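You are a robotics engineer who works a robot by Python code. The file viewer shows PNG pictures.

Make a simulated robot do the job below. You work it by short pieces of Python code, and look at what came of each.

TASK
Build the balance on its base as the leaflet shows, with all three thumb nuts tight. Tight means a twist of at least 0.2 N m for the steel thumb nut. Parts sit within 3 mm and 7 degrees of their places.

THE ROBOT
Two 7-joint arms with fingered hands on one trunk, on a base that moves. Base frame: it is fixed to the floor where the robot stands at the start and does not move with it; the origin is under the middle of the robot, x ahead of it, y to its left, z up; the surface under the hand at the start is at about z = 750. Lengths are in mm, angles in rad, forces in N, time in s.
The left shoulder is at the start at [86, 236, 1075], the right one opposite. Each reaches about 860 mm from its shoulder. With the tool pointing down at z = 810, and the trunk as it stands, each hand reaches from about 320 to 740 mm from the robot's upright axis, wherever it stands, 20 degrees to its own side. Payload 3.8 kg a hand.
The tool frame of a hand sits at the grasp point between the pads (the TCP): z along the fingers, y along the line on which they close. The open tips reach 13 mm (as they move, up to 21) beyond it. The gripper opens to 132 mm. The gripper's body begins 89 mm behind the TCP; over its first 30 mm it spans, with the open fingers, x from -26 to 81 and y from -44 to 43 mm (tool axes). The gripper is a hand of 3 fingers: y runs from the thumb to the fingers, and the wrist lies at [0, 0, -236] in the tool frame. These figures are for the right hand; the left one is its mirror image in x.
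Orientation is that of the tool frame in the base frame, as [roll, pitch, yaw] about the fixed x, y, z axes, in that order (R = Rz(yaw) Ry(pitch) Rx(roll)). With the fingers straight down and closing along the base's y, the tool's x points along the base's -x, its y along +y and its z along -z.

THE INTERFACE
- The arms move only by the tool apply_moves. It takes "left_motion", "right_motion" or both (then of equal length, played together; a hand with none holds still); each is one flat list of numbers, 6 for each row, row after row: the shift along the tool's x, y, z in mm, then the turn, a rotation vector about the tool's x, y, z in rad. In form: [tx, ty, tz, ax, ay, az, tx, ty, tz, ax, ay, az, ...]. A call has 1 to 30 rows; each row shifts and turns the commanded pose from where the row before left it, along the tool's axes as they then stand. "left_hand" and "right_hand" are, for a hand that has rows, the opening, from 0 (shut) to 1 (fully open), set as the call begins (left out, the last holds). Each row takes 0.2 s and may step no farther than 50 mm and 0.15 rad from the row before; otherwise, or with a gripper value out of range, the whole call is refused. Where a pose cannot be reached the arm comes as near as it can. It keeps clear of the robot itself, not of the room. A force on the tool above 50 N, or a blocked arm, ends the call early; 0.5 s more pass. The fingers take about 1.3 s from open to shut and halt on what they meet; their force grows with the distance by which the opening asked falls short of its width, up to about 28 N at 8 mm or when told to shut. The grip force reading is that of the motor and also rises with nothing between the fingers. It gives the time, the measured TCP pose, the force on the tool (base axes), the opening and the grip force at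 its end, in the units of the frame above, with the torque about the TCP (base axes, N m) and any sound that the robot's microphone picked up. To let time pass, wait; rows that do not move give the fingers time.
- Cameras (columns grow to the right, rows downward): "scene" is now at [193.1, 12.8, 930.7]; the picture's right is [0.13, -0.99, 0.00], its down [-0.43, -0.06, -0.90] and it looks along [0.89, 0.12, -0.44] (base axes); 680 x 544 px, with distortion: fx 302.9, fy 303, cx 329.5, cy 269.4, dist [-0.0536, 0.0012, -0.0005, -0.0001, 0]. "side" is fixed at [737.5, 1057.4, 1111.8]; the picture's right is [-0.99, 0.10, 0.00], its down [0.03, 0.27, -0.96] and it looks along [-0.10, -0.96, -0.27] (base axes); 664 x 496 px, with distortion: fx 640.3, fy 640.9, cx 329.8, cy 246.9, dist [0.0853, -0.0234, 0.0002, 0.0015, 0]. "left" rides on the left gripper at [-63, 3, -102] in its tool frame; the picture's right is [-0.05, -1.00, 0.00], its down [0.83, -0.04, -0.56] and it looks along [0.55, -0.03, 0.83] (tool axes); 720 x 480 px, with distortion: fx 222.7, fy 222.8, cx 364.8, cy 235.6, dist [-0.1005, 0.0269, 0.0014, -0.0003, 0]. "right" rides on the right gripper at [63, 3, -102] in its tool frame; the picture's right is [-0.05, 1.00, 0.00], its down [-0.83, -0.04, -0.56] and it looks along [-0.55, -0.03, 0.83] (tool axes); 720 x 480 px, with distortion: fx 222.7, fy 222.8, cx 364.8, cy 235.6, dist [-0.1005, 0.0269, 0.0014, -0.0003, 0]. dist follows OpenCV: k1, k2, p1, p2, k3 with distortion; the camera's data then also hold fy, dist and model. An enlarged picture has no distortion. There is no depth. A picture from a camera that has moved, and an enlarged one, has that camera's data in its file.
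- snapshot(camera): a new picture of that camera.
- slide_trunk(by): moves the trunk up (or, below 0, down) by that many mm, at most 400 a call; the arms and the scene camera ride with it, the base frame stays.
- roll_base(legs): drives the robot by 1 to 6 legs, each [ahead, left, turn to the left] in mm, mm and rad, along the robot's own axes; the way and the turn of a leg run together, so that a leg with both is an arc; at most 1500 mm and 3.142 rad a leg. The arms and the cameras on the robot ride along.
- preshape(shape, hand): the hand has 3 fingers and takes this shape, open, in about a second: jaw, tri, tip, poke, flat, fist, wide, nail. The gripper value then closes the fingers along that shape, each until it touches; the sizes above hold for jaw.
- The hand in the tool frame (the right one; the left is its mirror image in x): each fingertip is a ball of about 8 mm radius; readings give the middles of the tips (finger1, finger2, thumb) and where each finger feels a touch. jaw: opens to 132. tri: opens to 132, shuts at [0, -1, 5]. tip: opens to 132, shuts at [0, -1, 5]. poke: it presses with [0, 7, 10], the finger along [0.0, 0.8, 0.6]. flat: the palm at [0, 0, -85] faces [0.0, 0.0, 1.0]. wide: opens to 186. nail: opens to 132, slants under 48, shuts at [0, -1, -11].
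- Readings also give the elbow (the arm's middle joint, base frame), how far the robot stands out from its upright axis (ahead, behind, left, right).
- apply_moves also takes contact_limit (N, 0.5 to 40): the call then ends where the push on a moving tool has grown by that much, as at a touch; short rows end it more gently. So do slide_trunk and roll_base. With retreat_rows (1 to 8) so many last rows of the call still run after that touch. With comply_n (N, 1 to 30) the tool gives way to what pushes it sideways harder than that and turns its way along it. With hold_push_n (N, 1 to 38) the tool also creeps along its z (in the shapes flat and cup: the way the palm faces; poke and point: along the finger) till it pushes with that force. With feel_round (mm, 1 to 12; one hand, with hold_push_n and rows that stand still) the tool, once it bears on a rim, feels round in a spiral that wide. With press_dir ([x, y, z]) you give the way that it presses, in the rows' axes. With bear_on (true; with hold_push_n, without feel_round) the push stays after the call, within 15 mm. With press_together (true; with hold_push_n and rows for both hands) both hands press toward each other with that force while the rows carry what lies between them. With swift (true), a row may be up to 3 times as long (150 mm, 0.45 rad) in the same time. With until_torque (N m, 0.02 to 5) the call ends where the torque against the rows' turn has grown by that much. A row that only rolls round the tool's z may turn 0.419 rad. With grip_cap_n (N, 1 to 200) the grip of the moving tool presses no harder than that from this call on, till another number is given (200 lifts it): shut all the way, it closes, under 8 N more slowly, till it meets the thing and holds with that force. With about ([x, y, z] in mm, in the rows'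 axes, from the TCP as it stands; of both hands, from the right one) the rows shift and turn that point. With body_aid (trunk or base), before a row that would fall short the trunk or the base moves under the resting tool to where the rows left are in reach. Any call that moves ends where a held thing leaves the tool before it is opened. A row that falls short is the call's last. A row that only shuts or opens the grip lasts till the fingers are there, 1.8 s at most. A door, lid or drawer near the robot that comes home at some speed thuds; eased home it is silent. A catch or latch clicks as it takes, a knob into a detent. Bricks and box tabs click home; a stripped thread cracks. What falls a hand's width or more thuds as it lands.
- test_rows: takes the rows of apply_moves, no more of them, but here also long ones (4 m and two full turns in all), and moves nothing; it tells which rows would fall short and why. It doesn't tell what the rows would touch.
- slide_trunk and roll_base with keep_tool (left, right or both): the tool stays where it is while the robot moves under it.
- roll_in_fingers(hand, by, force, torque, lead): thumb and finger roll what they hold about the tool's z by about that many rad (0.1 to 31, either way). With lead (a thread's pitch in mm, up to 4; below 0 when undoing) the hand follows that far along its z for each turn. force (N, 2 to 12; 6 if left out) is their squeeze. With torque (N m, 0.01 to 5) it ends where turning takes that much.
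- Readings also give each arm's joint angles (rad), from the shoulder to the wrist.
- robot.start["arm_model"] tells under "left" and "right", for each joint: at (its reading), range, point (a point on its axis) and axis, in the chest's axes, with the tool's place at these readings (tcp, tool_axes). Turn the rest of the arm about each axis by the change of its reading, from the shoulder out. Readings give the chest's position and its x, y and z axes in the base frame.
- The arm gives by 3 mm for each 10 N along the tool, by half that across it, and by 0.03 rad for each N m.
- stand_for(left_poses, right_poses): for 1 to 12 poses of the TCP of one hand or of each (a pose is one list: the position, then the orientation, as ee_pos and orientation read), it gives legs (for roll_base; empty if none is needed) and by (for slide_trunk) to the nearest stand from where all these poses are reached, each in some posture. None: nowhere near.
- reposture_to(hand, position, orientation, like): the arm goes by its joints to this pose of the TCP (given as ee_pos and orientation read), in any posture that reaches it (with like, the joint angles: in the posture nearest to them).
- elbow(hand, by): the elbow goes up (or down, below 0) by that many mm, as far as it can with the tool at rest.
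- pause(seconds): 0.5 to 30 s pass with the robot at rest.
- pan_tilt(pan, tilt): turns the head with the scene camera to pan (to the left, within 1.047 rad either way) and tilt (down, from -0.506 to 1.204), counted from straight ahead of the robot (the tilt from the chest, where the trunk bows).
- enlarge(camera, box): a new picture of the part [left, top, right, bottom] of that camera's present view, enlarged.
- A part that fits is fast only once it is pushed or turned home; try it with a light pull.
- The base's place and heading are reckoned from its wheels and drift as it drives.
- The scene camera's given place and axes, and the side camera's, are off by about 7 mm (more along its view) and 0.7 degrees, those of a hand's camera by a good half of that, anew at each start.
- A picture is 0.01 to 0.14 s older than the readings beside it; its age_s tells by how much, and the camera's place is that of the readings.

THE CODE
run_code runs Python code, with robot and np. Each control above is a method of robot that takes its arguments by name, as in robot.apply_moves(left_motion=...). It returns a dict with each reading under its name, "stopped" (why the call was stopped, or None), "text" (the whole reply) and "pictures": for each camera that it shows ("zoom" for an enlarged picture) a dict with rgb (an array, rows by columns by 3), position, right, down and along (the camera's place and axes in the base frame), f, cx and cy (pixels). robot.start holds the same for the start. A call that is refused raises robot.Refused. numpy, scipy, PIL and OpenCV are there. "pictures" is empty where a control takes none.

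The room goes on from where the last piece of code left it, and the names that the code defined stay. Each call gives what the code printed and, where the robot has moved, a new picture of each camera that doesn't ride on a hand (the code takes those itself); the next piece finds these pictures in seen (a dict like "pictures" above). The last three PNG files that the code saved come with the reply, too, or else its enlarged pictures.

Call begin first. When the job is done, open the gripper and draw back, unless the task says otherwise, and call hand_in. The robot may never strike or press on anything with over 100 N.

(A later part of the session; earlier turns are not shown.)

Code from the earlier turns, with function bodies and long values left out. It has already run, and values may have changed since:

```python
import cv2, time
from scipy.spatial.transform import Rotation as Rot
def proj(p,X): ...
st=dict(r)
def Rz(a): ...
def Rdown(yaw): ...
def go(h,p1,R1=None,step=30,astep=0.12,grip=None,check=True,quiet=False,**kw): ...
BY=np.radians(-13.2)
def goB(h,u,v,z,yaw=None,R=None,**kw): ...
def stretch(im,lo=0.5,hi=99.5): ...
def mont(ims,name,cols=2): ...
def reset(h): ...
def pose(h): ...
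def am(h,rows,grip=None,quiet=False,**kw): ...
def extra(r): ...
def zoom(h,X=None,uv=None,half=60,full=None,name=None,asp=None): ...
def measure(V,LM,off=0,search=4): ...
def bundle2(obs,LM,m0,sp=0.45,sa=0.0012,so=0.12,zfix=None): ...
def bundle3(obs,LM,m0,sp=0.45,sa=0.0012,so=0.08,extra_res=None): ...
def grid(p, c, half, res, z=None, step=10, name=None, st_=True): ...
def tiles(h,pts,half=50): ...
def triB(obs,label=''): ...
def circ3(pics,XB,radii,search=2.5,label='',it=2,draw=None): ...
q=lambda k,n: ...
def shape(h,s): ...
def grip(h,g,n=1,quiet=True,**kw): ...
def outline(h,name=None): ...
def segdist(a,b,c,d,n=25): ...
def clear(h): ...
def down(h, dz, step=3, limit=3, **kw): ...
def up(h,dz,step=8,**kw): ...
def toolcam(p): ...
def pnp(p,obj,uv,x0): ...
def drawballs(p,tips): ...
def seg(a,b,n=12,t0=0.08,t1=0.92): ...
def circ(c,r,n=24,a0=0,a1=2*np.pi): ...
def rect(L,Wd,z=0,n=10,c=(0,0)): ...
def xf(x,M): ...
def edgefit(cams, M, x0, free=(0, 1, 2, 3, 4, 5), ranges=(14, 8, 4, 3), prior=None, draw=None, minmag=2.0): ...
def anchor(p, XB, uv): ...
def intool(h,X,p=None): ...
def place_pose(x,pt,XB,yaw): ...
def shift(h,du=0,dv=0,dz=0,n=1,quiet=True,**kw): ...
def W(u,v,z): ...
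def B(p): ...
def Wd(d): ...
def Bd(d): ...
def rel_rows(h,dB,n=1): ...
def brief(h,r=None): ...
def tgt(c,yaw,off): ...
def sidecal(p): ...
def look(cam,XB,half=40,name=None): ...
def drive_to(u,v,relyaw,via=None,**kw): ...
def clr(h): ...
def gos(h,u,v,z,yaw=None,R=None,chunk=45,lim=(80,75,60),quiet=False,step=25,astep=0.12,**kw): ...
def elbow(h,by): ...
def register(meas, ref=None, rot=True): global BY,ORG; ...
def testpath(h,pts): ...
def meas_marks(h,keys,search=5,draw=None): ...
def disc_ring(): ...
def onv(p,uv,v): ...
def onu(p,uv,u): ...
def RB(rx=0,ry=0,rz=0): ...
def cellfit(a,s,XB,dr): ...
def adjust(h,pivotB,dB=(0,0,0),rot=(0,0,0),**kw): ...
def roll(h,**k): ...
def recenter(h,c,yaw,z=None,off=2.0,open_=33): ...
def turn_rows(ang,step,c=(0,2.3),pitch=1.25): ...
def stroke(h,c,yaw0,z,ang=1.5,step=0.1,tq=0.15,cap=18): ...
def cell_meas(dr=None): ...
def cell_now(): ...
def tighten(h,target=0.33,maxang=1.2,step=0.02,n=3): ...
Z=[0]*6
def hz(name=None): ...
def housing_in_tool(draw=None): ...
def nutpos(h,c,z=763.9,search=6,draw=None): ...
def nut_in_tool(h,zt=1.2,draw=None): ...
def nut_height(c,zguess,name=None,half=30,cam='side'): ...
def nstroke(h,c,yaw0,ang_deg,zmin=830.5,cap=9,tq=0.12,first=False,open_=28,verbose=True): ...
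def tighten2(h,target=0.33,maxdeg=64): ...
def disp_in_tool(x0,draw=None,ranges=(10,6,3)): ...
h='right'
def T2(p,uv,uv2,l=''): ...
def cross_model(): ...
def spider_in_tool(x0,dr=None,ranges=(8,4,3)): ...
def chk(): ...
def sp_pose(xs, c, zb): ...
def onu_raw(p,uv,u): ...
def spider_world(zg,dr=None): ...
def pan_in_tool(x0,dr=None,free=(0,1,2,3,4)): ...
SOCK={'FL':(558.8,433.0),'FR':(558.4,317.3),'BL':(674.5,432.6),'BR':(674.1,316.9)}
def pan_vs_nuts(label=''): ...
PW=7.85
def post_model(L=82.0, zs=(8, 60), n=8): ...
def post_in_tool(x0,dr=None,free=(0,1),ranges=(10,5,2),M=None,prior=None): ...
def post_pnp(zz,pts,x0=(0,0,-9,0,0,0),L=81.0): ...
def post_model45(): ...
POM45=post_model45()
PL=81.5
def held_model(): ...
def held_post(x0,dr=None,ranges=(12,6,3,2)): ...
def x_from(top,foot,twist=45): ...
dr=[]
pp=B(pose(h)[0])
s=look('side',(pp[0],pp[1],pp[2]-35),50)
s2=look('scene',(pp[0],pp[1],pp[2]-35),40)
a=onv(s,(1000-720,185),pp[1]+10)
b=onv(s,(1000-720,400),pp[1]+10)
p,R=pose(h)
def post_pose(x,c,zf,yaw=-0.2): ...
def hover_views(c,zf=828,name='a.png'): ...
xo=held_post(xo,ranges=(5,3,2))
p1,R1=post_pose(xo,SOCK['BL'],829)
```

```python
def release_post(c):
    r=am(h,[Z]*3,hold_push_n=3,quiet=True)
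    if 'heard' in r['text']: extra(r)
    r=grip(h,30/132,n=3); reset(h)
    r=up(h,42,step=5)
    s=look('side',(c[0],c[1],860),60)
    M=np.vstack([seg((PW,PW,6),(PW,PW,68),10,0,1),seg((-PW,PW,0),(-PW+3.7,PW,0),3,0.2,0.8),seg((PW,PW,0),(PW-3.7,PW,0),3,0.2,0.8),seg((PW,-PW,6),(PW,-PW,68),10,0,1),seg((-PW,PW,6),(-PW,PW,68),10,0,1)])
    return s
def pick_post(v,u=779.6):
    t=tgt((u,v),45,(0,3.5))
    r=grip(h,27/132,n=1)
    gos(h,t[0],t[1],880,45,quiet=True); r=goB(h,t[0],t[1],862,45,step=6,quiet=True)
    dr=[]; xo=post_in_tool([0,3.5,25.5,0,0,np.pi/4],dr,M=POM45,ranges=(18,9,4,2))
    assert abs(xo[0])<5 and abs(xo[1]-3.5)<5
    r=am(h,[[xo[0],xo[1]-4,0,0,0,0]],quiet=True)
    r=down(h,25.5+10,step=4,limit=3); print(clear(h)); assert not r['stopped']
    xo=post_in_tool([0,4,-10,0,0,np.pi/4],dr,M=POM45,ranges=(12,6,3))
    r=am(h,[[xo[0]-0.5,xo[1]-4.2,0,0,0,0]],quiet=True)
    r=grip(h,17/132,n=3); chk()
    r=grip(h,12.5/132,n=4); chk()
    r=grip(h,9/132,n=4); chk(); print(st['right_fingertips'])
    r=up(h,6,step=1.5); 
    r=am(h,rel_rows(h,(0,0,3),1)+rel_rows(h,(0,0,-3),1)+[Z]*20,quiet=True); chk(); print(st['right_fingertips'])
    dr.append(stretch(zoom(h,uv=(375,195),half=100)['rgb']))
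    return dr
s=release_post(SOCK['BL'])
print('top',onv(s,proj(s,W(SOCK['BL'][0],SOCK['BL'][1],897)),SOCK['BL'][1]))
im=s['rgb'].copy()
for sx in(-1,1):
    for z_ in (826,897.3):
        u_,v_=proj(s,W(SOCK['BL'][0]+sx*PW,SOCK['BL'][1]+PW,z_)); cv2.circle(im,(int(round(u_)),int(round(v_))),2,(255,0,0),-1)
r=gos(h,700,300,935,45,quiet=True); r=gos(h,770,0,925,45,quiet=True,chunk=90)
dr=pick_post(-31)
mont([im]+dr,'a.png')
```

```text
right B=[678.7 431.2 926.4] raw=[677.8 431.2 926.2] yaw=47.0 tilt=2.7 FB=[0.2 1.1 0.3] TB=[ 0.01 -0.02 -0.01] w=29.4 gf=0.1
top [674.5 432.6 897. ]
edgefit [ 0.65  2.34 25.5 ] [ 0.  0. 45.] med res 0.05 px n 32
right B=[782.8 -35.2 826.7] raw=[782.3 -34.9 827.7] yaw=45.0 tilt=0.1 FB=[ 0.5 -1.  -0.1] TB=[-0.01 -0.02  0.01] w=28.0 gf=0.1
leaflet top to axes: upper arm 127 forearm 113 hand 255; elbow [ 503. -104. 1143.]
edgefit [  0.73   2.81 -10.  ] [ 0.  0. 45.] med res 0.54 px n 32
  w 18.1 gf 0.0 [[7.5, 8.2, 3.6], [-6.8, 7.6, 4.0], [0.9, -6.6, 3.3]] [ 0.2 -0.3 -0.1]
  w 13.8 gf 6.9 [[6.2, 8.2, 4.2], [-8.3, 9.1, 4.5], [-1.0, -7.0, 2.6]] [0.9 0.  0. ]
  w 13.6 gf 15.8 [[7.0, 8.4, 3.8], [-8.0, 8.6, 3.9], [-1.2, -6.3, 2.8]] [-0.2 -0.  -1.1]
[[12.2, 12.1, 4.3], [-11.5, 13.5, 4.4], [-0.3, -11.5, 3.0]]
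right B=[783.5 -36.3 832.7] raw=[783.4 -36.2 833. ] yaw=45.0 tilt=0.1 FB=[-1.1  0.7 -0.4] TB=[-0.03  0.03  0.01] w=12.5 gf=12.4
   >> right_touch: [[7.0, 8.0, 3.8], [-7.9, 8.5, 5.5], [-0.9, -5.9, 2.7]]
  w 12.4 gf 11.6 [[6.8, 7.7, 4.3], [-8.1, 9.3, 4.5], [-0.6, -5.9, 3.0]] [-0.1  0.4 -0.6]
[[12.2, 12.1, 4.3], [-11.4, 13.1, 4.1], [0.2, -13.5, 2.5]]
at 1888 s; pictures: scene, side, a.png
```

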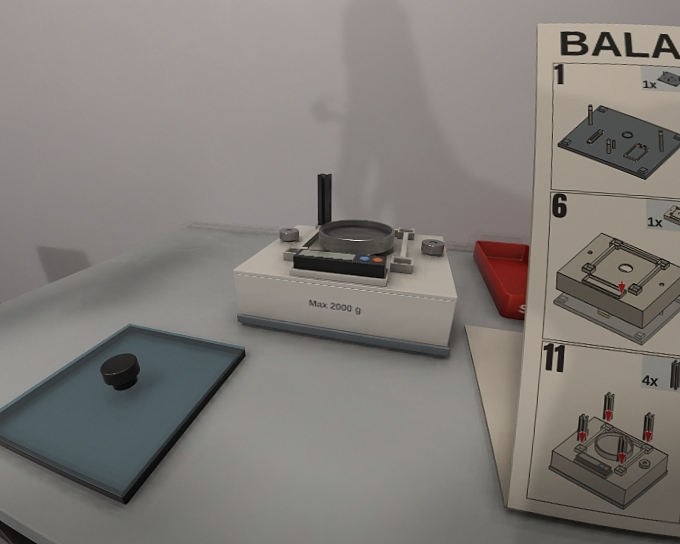

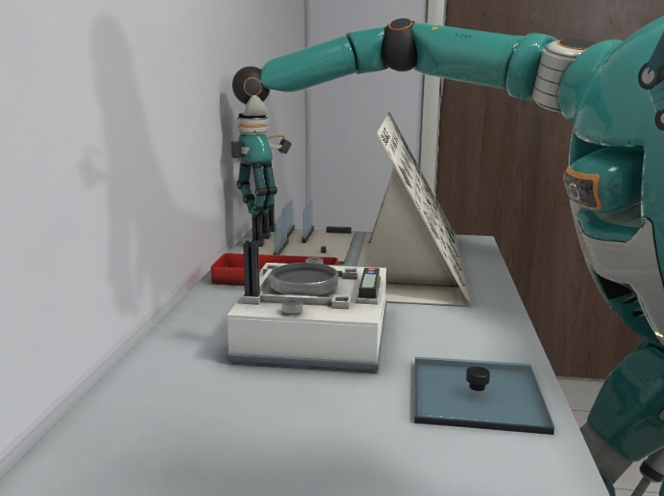

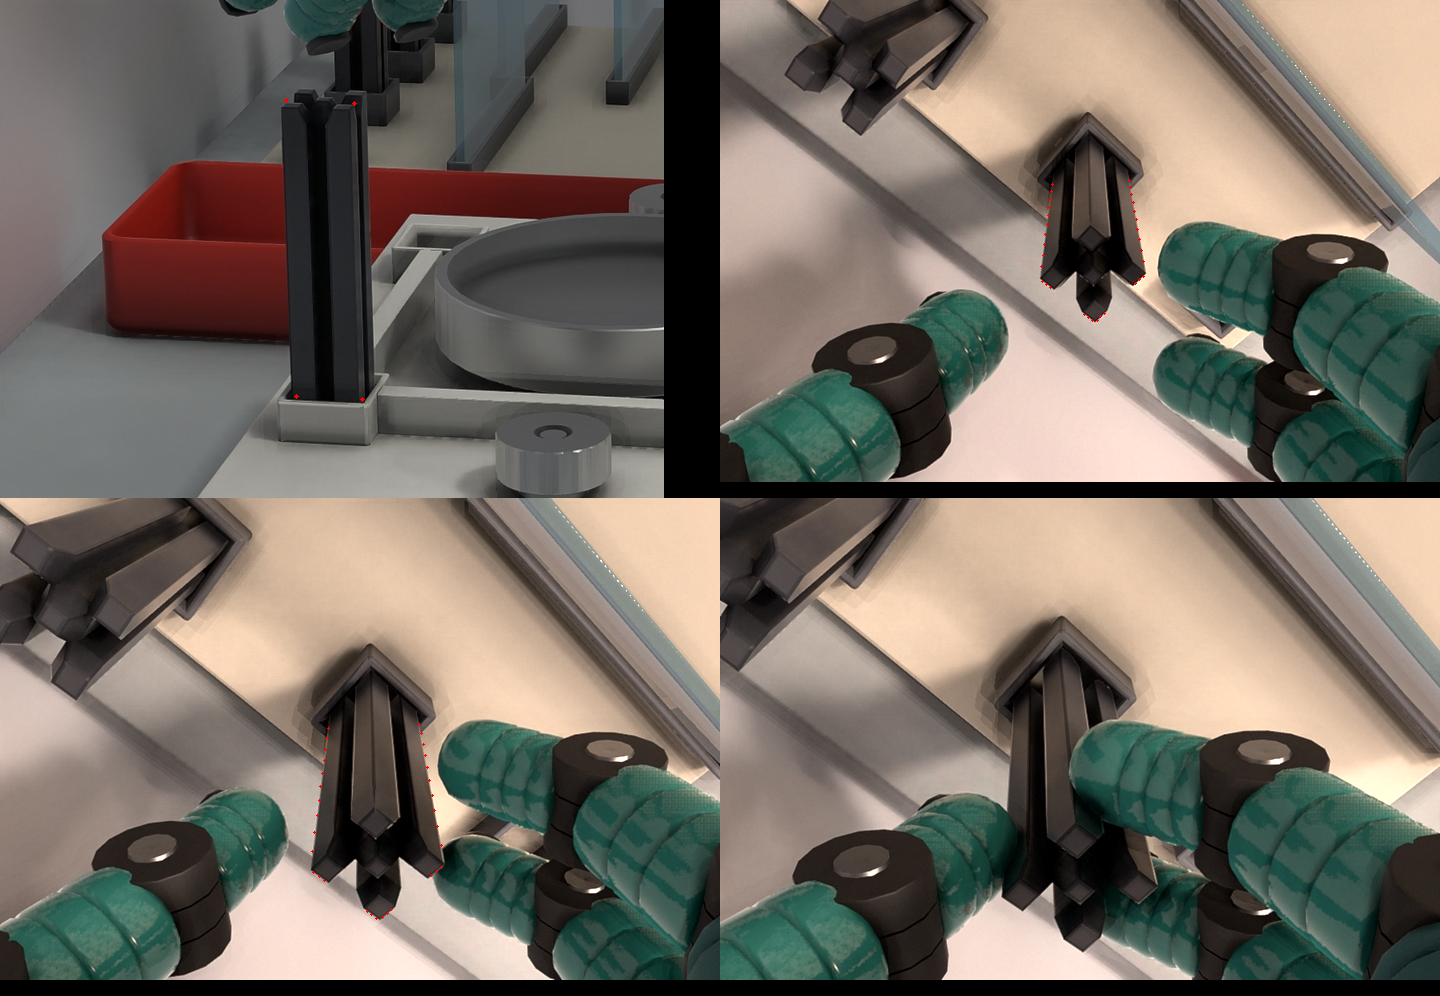

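```python
def carry_post(c,via=(),zc=854):
    pp=B(pose(h)[0])
    r=up(h,14,step=2); chk()
    r=goB(h,pp[0],pp[1],925,45,step=8,quiet=True)
    r=gos(h,745,235,925,45,chunk=90,step=13,quiet=True); chk()
    dr=[]; xo=held_post(x_from((0.3,5.5,-10.5),(0,1.5,71)),dr)
    for w in via:
        p1,R1=post_pose(xo,w,zc); r=go(h,p1,R1,step=12,quiet=True)
    p1,R1=post_pose(xo,c,zc-2); r=go(h,p1,R1,step=10,quiet=True); chk(); print(clear(h))
    xo=held_post(xo,dr,ranges=(5,3,2))
    p1,R1=post_pose(xo,c,828); r=go(h,p1,R1,step=4)
    z2=zoom(h,X=W(c[0],c[1],828),half=38); s=look('side',(c[0],c[1],836),22); s2=look('scene',(c[0],c[1],836),24)
    mont([stretch(z2['rgb']),s['rgb'],s2['rgb'],dr[-1]],'a.png'); return xo
xo=carry_post(SOCK['BR'])
```

```text
right B=[783.6 -36.3 846.9] raw=[784.2 -35.9 848.1] yaw=45.0 tilt=0.1 FB=[-0.1  0.2 -0.8] TB=[-0.   -0.04  0.02] w=12.4 gf=11.7
   >> right_touch: [[6.9, 8.7, 3.7], [-8.2, 8.9, 5.4], [-1.6, -5.8, 2.9]]
  w 12.4 gf 11.7 [[6.9, 8.7, 3.7], [-8.2, 8.9, 5.4], [-1.6, -5.8, 2.9]] [-0.1  0.2 -0.8]
  w 12.4 gf 10.8 [[6.6, 8.2, 4.9], [-8.3, 8.9, 4.6], [-0.5, -6.1, 3.5]] [ 0.4  0.2 -0.2]
edgefit [  0.28   5.35 -10.62] [ 1.05 -1.25 44.12] med res 0.19 px n 46
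   foot [-0.78  3.35 70.85] axis [-0.7 -1.4] twist 44.1
  w 12.4 gf 11.6 [[7.3, 8.2, 3.8], [-8.4, 8.6, 5.2], [-0.7, -5.4, 3.1]] [ 0.9 -1.3  0.3]
leaflet top to axes: upper arm 170 forearm 176 hand 169; elbow [ 528.   60. 1200.]
edgefit [  0.22   5.4  -10.58] [ 1.1  -1.26 43.86] med res 0.12 px n 46
   foot [-0.83  3.34 70.89] axis [-0.7 -1.5] twist 43.9
right B=[677.8 313.2 898.6] raw=[678.7 313.3 895.9] yaw=43.6 tilt=1.5 FB=[-0.8  0.   0.2] TB=[0.01 0.01 0.01] w=12.6 gf=12.8
   >> right_touch: [[7.0, 7.8, 4.1], [-7.8, 9.3, 4.1], [-1.0, -7.0, 2.6]]
at 1903 s; pictures: scene, side, a.png
```

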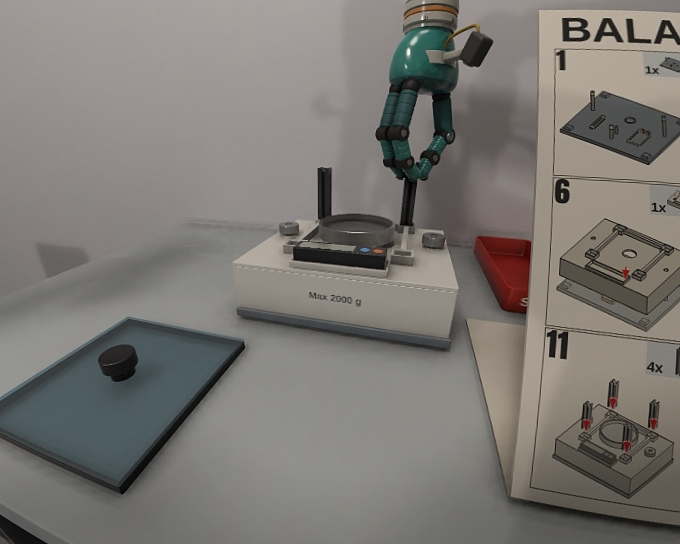

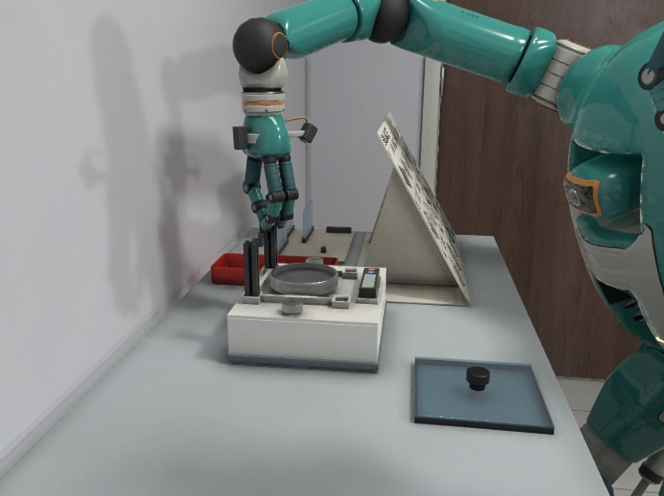

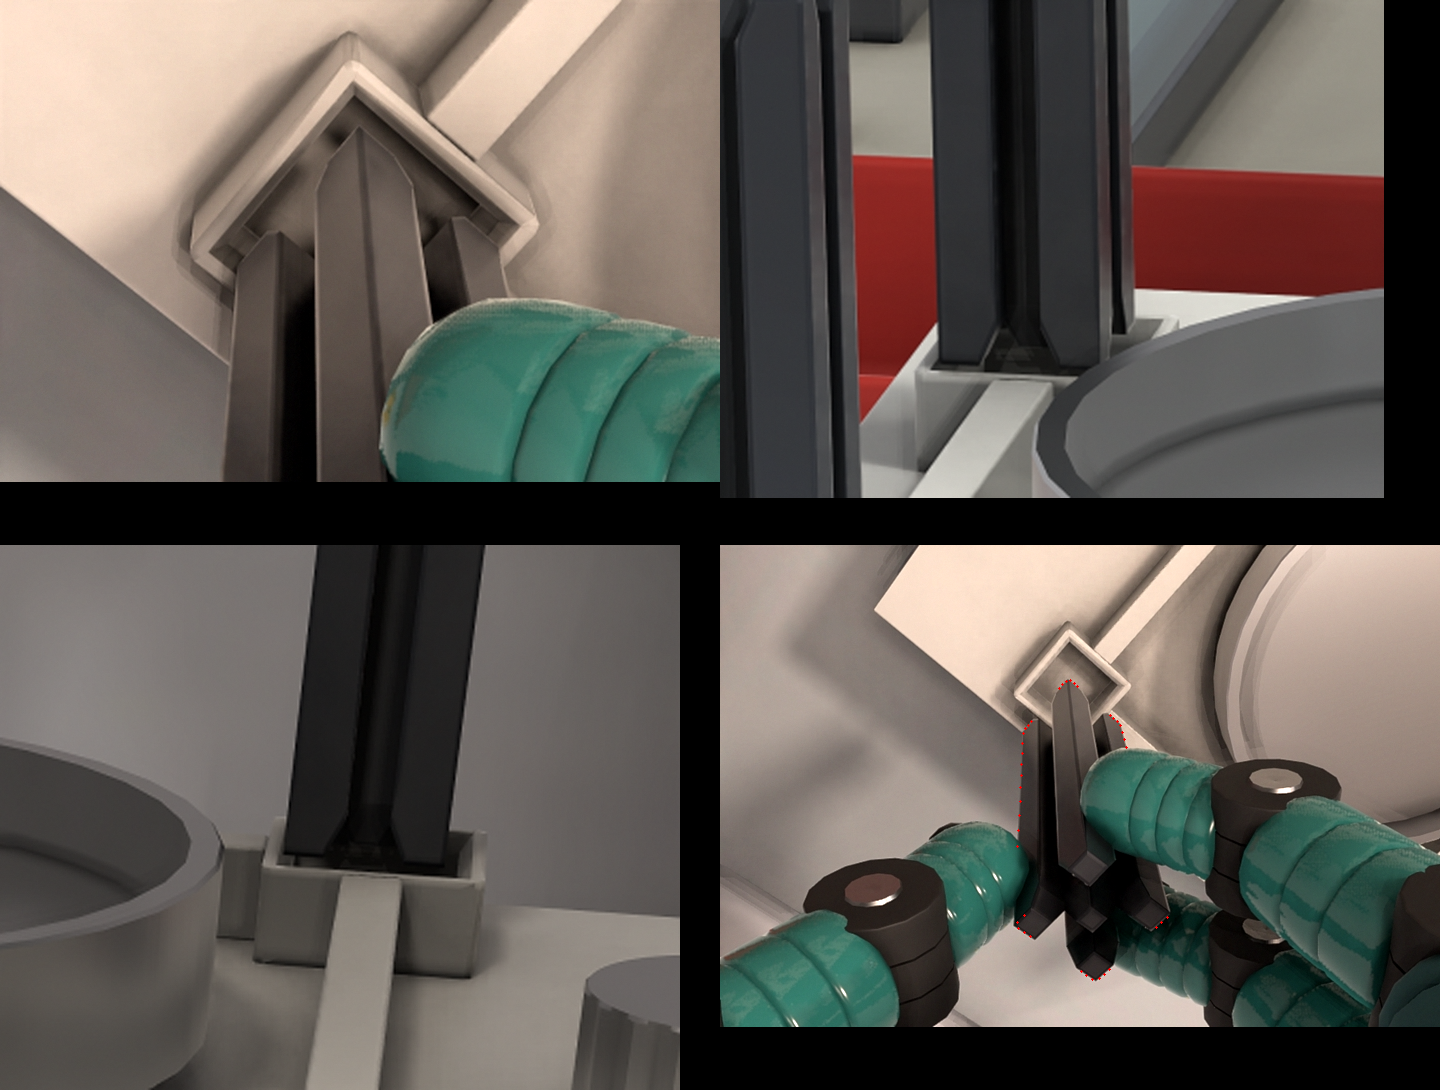

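```python
r=shift(h,-0.9,-1.0,0.6)
r=down(h,16,step=1,limit=3); chk()
V=hover_views(SOCK['BR'],zf=826)
```

```text
right B=[677.9 312.8 885.9] raw=[677.9 312.8 885.9] yaw=43.6 tilt=1.5 FB=[-0.8 -0.2  0.6] TB=[ 0.02  0.01 -0.02] w=13.4 gf=12.7 STOP
   >> right_touch: [[6.5, 8.4, 4.1], [-8.1, 9.1, 4.0], [-1.1, -5.9, 3.0]] | heard: snap | stopped in row 15 (right hand): the force on the tool changed by as much as was asked; the commanded pose now lies on the row's line, as far along as the tool got
  w 13.4 gf 12.7 [[6.5, 8.4, 4.1], [-8.1, 9.1, 4.0], [-1.1, -5.9, 3.0]] [-0.8 -0.2  0.6]
at 1907 s; pictures: scene, side, a.png
```

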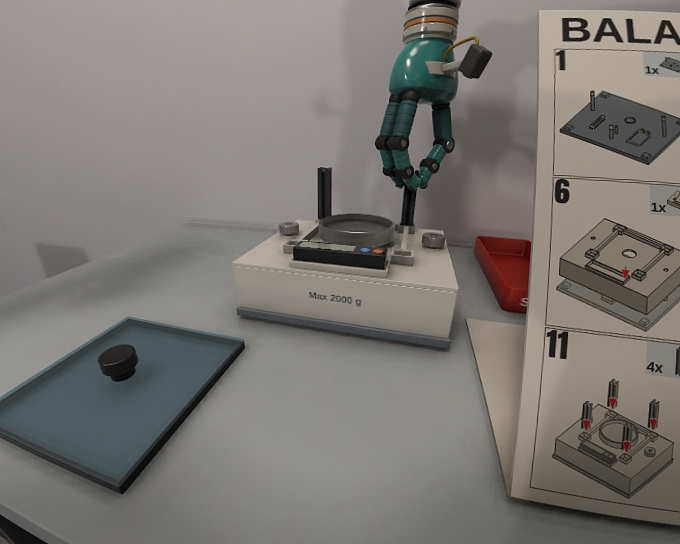

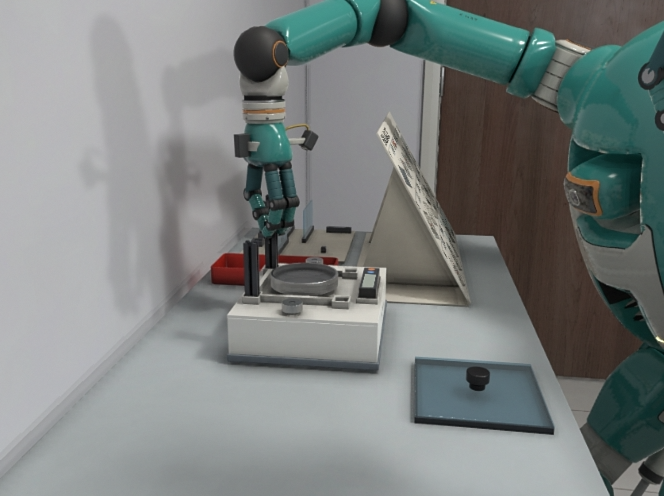

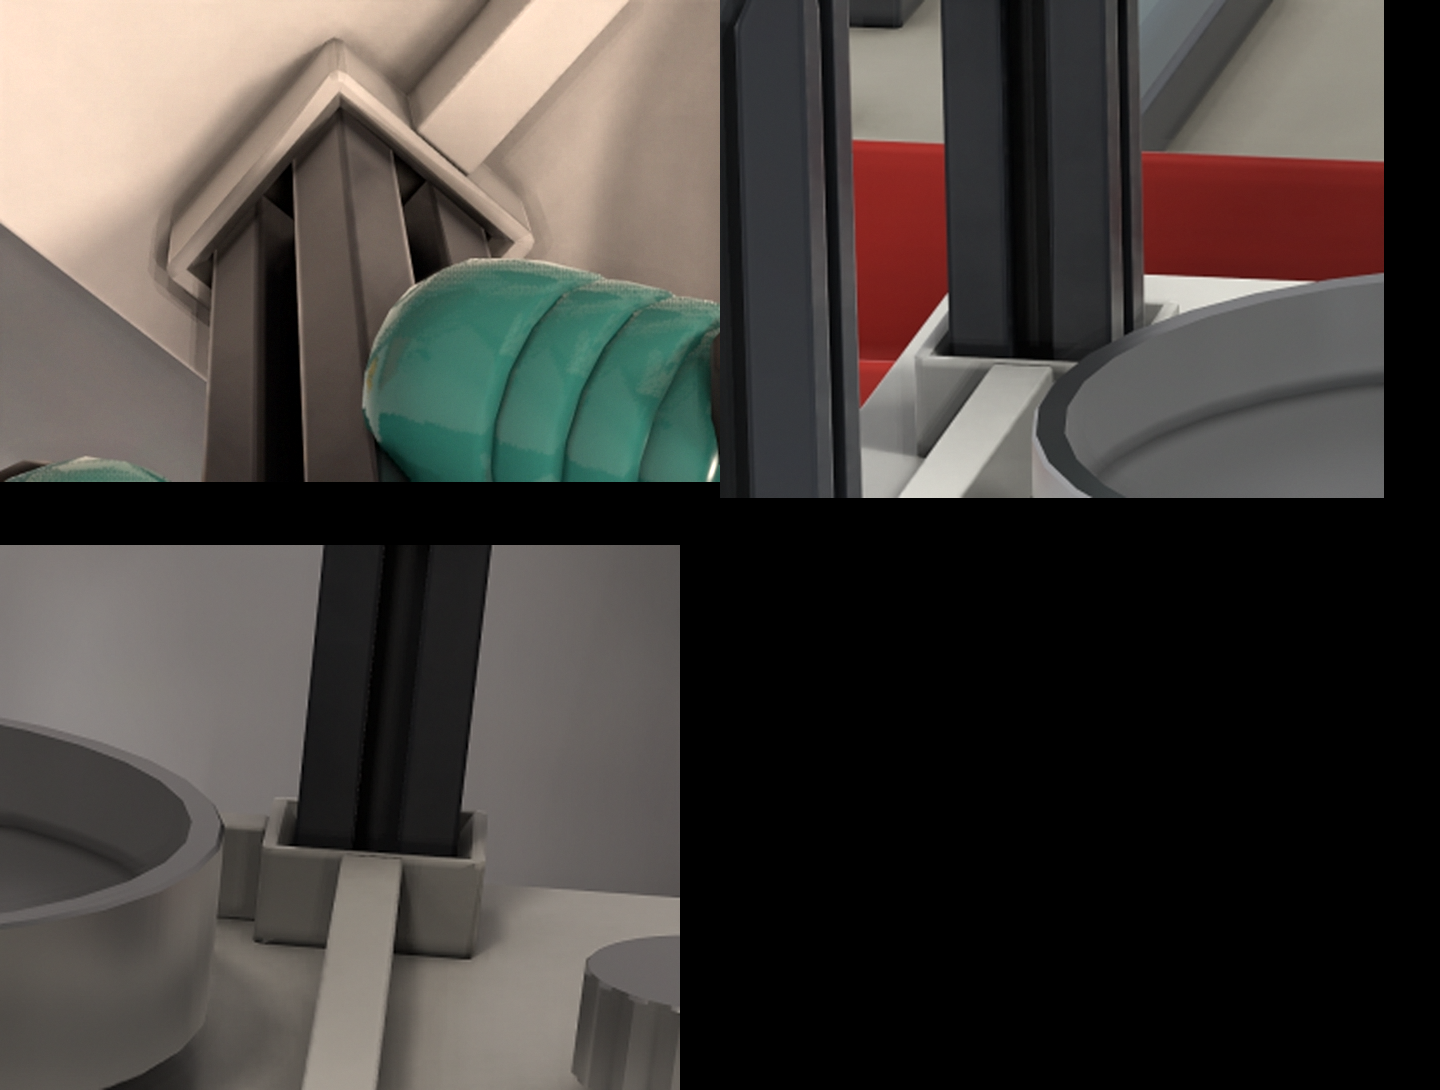

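```python
s=release_post(SOCK['BR'])
r=gos(h,720,240,930,45,quiet=True); r=gos(h,770,-50,925,45,quiet=True,chunk=90)
dr=pick_post(-89.5)
mont([s['rgb']]+dr,'a.png')
```

```text
right B=[677.8 312.6 928. ] raw=[677.6 312.4 928.2] yaw=43.6 tilt=1.4 FB=[ 0.4  0.3 -0.7] TB=[-0.04  0.    0.02] w=30.1 gf=0.0
edgefit [ 2.88  0.63 25.5 ] [ 0.  0. 45.] med res 0.07 px n 32
right B=[782.6 -96.5 826.6] raw=[783.8 -96.3 826.2] yaw=45.0 tilt=0.4 FB=[-0.8 -0.7 -0.4] TB=[0.02 0.05 0.01] w=27.0 gf=0.1
leaflet top to axes: upper arm 121 forearm 103 hand 254; elbow [ 492. -122. 1134.]
edgefit [  0.29   5.11 -10.  ] [ 0.  0. 45.] med res 0.38 px n 32
  w 16.5 gf 3.2 [[6.6, 9.0, 4.2], [-7.0, 9.2, 4.0], [0.2, -6.9, 2.3]] [ 1.1 -0.   0.6]
  w 14.2 gf 6.7 [[7.6, 8.8, 4.9], [-7.7, 8.9, 4.5], [0.1, -6.9, 3.4]] [ 0.7 -1.2  0.9]
  w 12.8 gf 14.1 [[7.7, 8.8, 4.0], [-7.6, 8.9, 4.5], [-0.5, -6.3, 2.7]] [0.1 0.4 1.8]
[[11.4, 11.7, 4.1], [-12.0, 13.5, 4.7], [0.2, -13.0, 2.6]]
right B=[782.1 -95.8 832.7] raw=[781.3 -97.2 833.7] yaw=45.0 tilt=0.3 FB=[-0.4 -0.4  0.1] TB=[ 0.03 -0.   -0.01] w=13.1 gf=12.9
   >> right_touch: [[9.1, 7.7, 5.2], [-7.8, 9.9, 5.7], [0.2, -6.4, 2.5]]
  w 13.2 gf 14.9 [[8.4, 7.7, 3.7], [-7.9, 8.7, 5.2], [0.1, -5.9, 3.3]] [ 0.3  0.7 -0.4]
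[[11.4, 11.7, 4.1], [-12.0, 13.5, 4.7], [0.2, -13.0, 2.6]]
at 1935 s; pictures: scene, side, a.png
```

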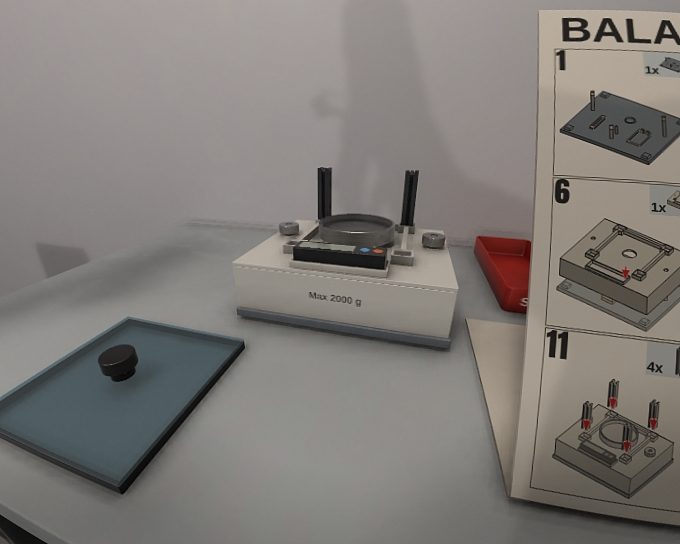

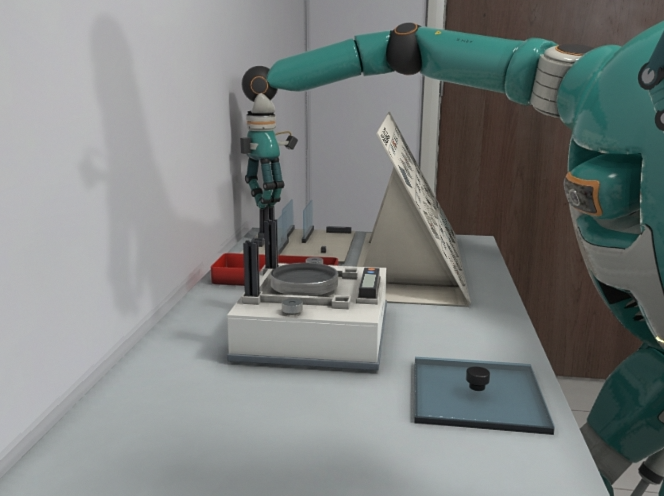

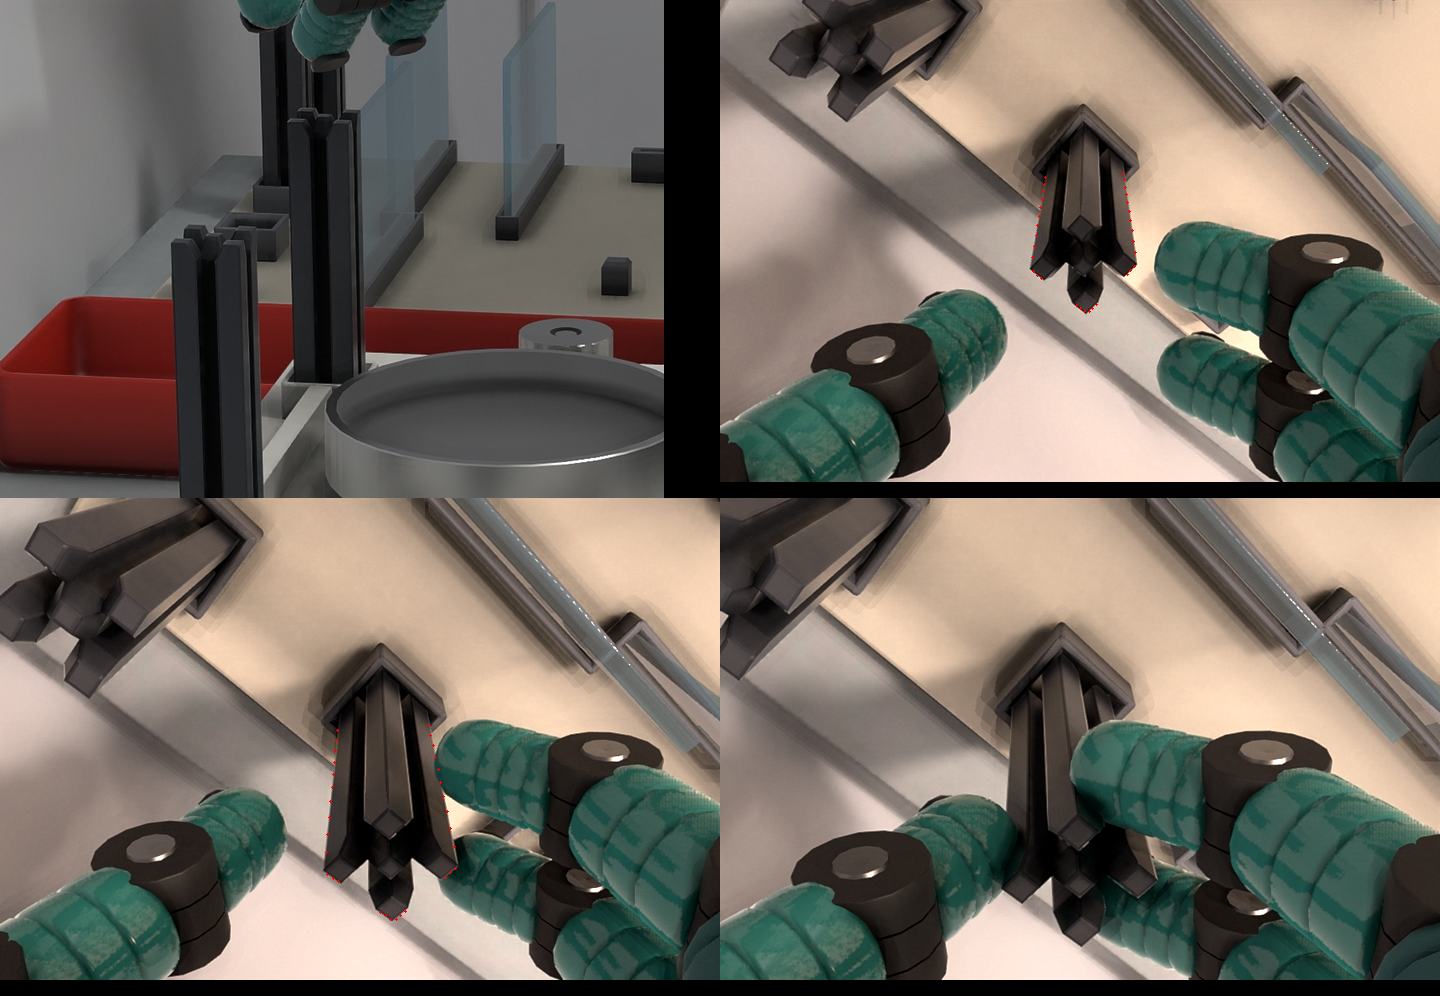

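```python
def carry_post2(c,via=(),zc=854):
    pp=B(pose(h)[0])
    r=up(h,14,step=2); chk()
    r=goB(h,pp[0],pp[1],925,45,step=8,quiet=True)
    r=gos(h,745,235,925,45,chunk=90,step=13,quiet=True); chk()
    dr=[]; xo=held_post(x_from((0.3,5.5,-10.5),(0,1.5,71)),dr)
    r=gos(h,725,240,928,-45,astep=0.08,quiet=True); chk()
    for w in via:
        p1,R1=post_pose(xo,w,zc,-90.2); b=B(p1); r=gos(h,*b,R=R1,step=12,chunk=70,quiet=True)
    p1,R1=post_pose(xo,c,zc-2,-90.2); b=B(p1); r=gos(h,*b,R=R1,step=10,chunk=70,lim=(80,75,55)); chk(); print(clear(h))
    xo=held_post(xo,dr,ranges=(5,3,2))
    p1,R1=post_pose(xo,c,829,-90.2); r=go(h,p1,R1,step=4); print(clear(h))
    z2=zoom(h,X=W(c[0],c[1],828),half=38); s=look('side',(c[0],c[1],836),22); s2=look('scene',(c[0],c[1],836),28)
    mont([stretch(z2['rgb']),s['rgb'],s2['rgb'],dr[-1]],'a.png'); return xo
xo=carry_post2(SOCK['FR'],via=[(650,255),(612,290)],zc=857)
```

```text
right B=[782.  -95.9 846.8] raw=[782.4 -95.6 846.6] yaw=45.0 tilt=0.5 FB=[0.6 0.8 0.4] TB=[ 0.   -0.02  0.02] w=13.2 gf=14.9
   >> right_touch: [[8.3, 7.4, 3.5], [-7.9, 8.7, 4.8], [-0.5, -5.5, 3.5]]
  w 13.2 gf 14.9 [[8.3, 7.4, 3.5], [-7.9, 8.7, 4.8], [-0.5, -5.5, 3.5]] [0.6 0.8 0.4]
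  w 13.3 gf 13.8 [[7.6, 7.7, 3.0], [-8.2, 9.0, 5.0], [0.0, -6.1, 2.9]] [-0.3  0.3 -0.3]
edgefit [  1.45   5.53 -10.46] [ 2.24 -2.1  43.56] med res 0.08 px n 46
   foot [-0.11  1.56 70.92] axis [-1.1 -2.8] twist 43.5
  w 13.2 gf 13.8 [[7.1, 8.0, 3.2], [-7.8, 8.7, 4.0], [-0.8, -6.1, 3.7]] [ 0.4 -0.1 -0.6]
right B=[555.5 313.  925.8] raw=[554.8 313.  926. ] yaw=-46.6 tilt=2.8 FB=[ 0.2  0.1 -0.8] TB=[0.03 0.01 0.01] w=12.4 gf=12.8
   min clearance [232. 158.  73.] now [232. 158.  73.] elbow [ 490.   31. 1273.]
  w 12.4 gf 12.8 [[6.6, 9.5, 4.1], [-7.8, 9.2, 5.1], [-1.0, -5.8, 3.8]] [ 0.2  0.1 -0.8]
leaflet top to axes: upper arm 232 forearm 158 hand 73; elbow [ 490.   31. 1273.]
edgefit [  1.16   6.08 -10.34] [ 3.65 -1.42 41.71] med res 0.21 px n 46
   foot [ 1.12  0.63 70.98] axis [-0.  -3.8] twist 41.7
right B=[555.1 312.9 899.8] raw=[554.7 313.6 900.7] yaw=-48.5 tilt=3.6 FB=[-0.8 -0.4 -0.1] TB=[-0.02 -0.01  0.  ] w=12.4 gf=12.5
   >> right_touch: [[6.8, 9.0, 4.0], [-8.4, 8.4, 4.0], [-0.7, -6.1, 3.6]]
leaflet top to axes: upper arm 231 forearm 134 hand 71; elbow [ 491.   40. 1270.]
at 1959 s; pictures: scene, side, a.png
```

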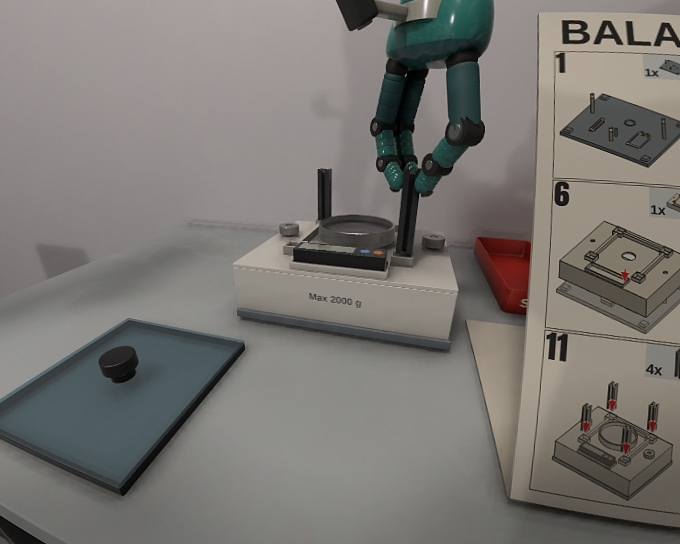

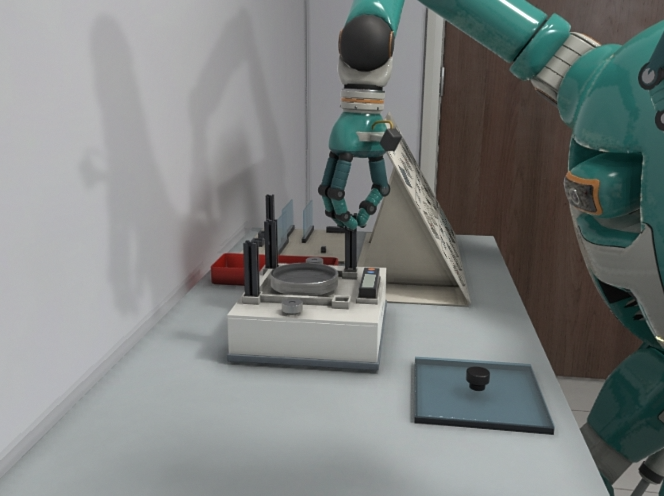

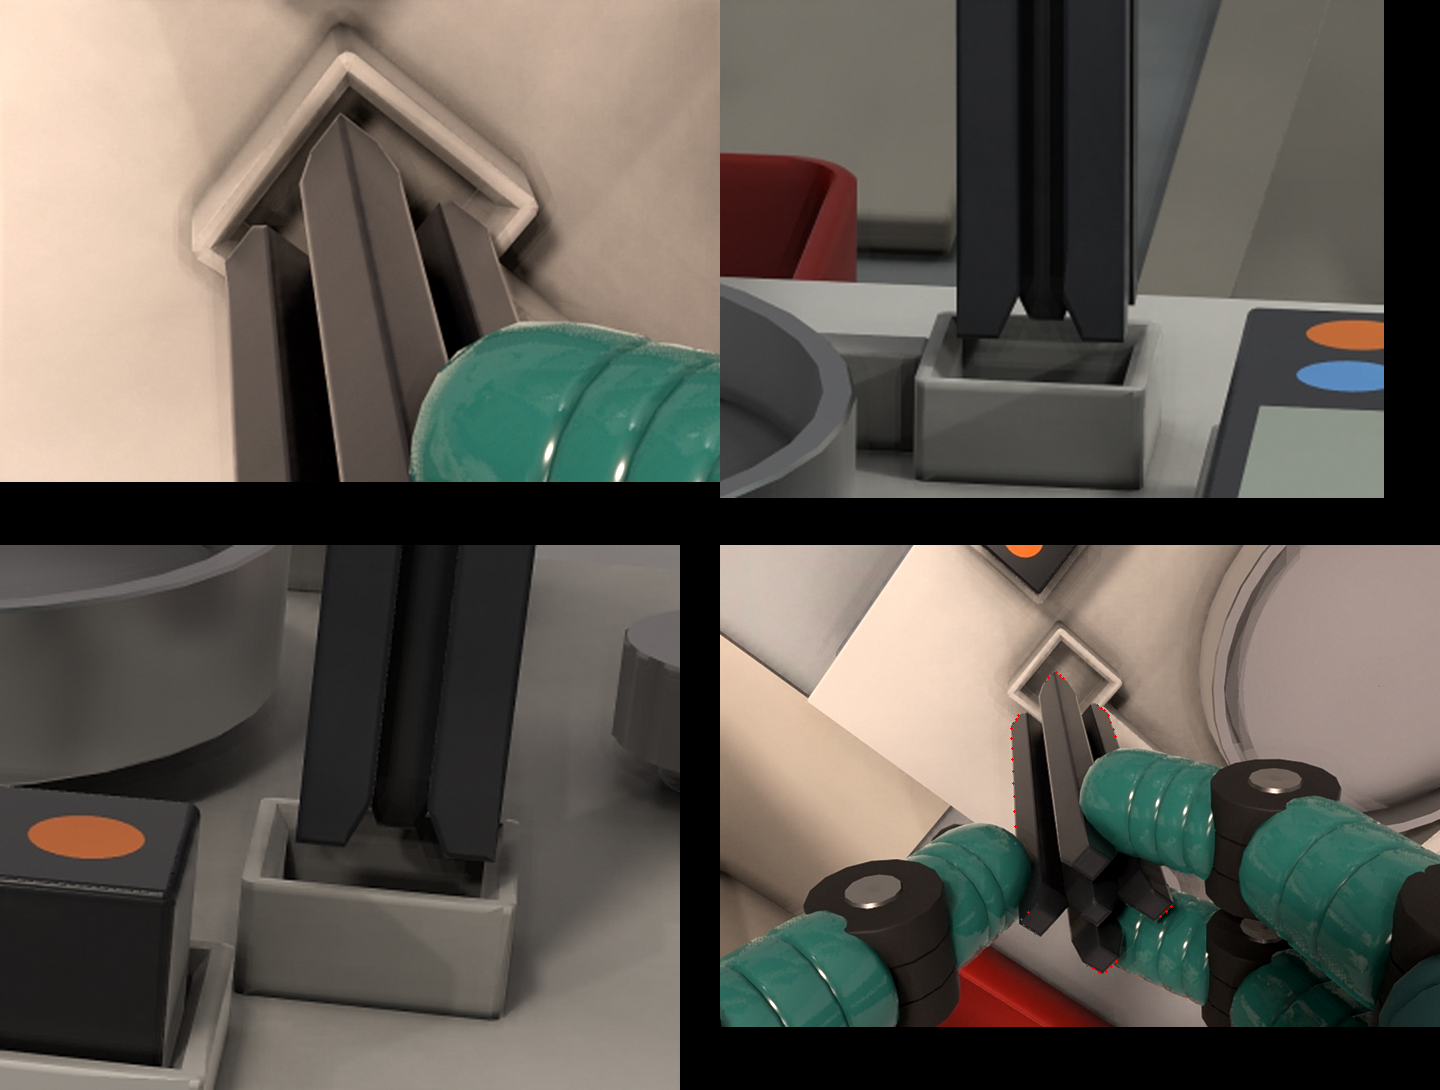

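```python
r=shift(h,0.5,0.65,0)
r=down(h,18,step=1,limit=3); chk(); print(clear(h))
V=hover_views(SOCK['FR'],zf=826)
```

```text
right B=[554.4 312.9 887.5] raw=[554.4 312.9 887.5] yaw=-48.2 tilt=3.6 FB=[-0.2  0.4  0.8] TB=[ 0.01 -0.02  0.02] w=12.4 gf=14.4 STOP
   >> right_touch: [[7.6, 9.0, 4.5], [-7.7, 8.5, 3.8], [-0.4, -5.5, 3.2]] | heard: snap | stopped in row 16 (right hand): the force on the tool changed by as much as was asked; the commanded pose now lies on the row's line, as far along as the tool got
  w 12.4 gf 14.4 [[7.6, 9.0, 4.5], [-7.7, 8.5, 3.8], [-0.4, -5.5, 3.2]] [-0.2  0.4  0.8]
leaflet top to axes: upper arm 226 forearm 123 hand 72; elbow [ 495.   44. 1264.]
at 1963 s; pictures: scene, side, a.png
```

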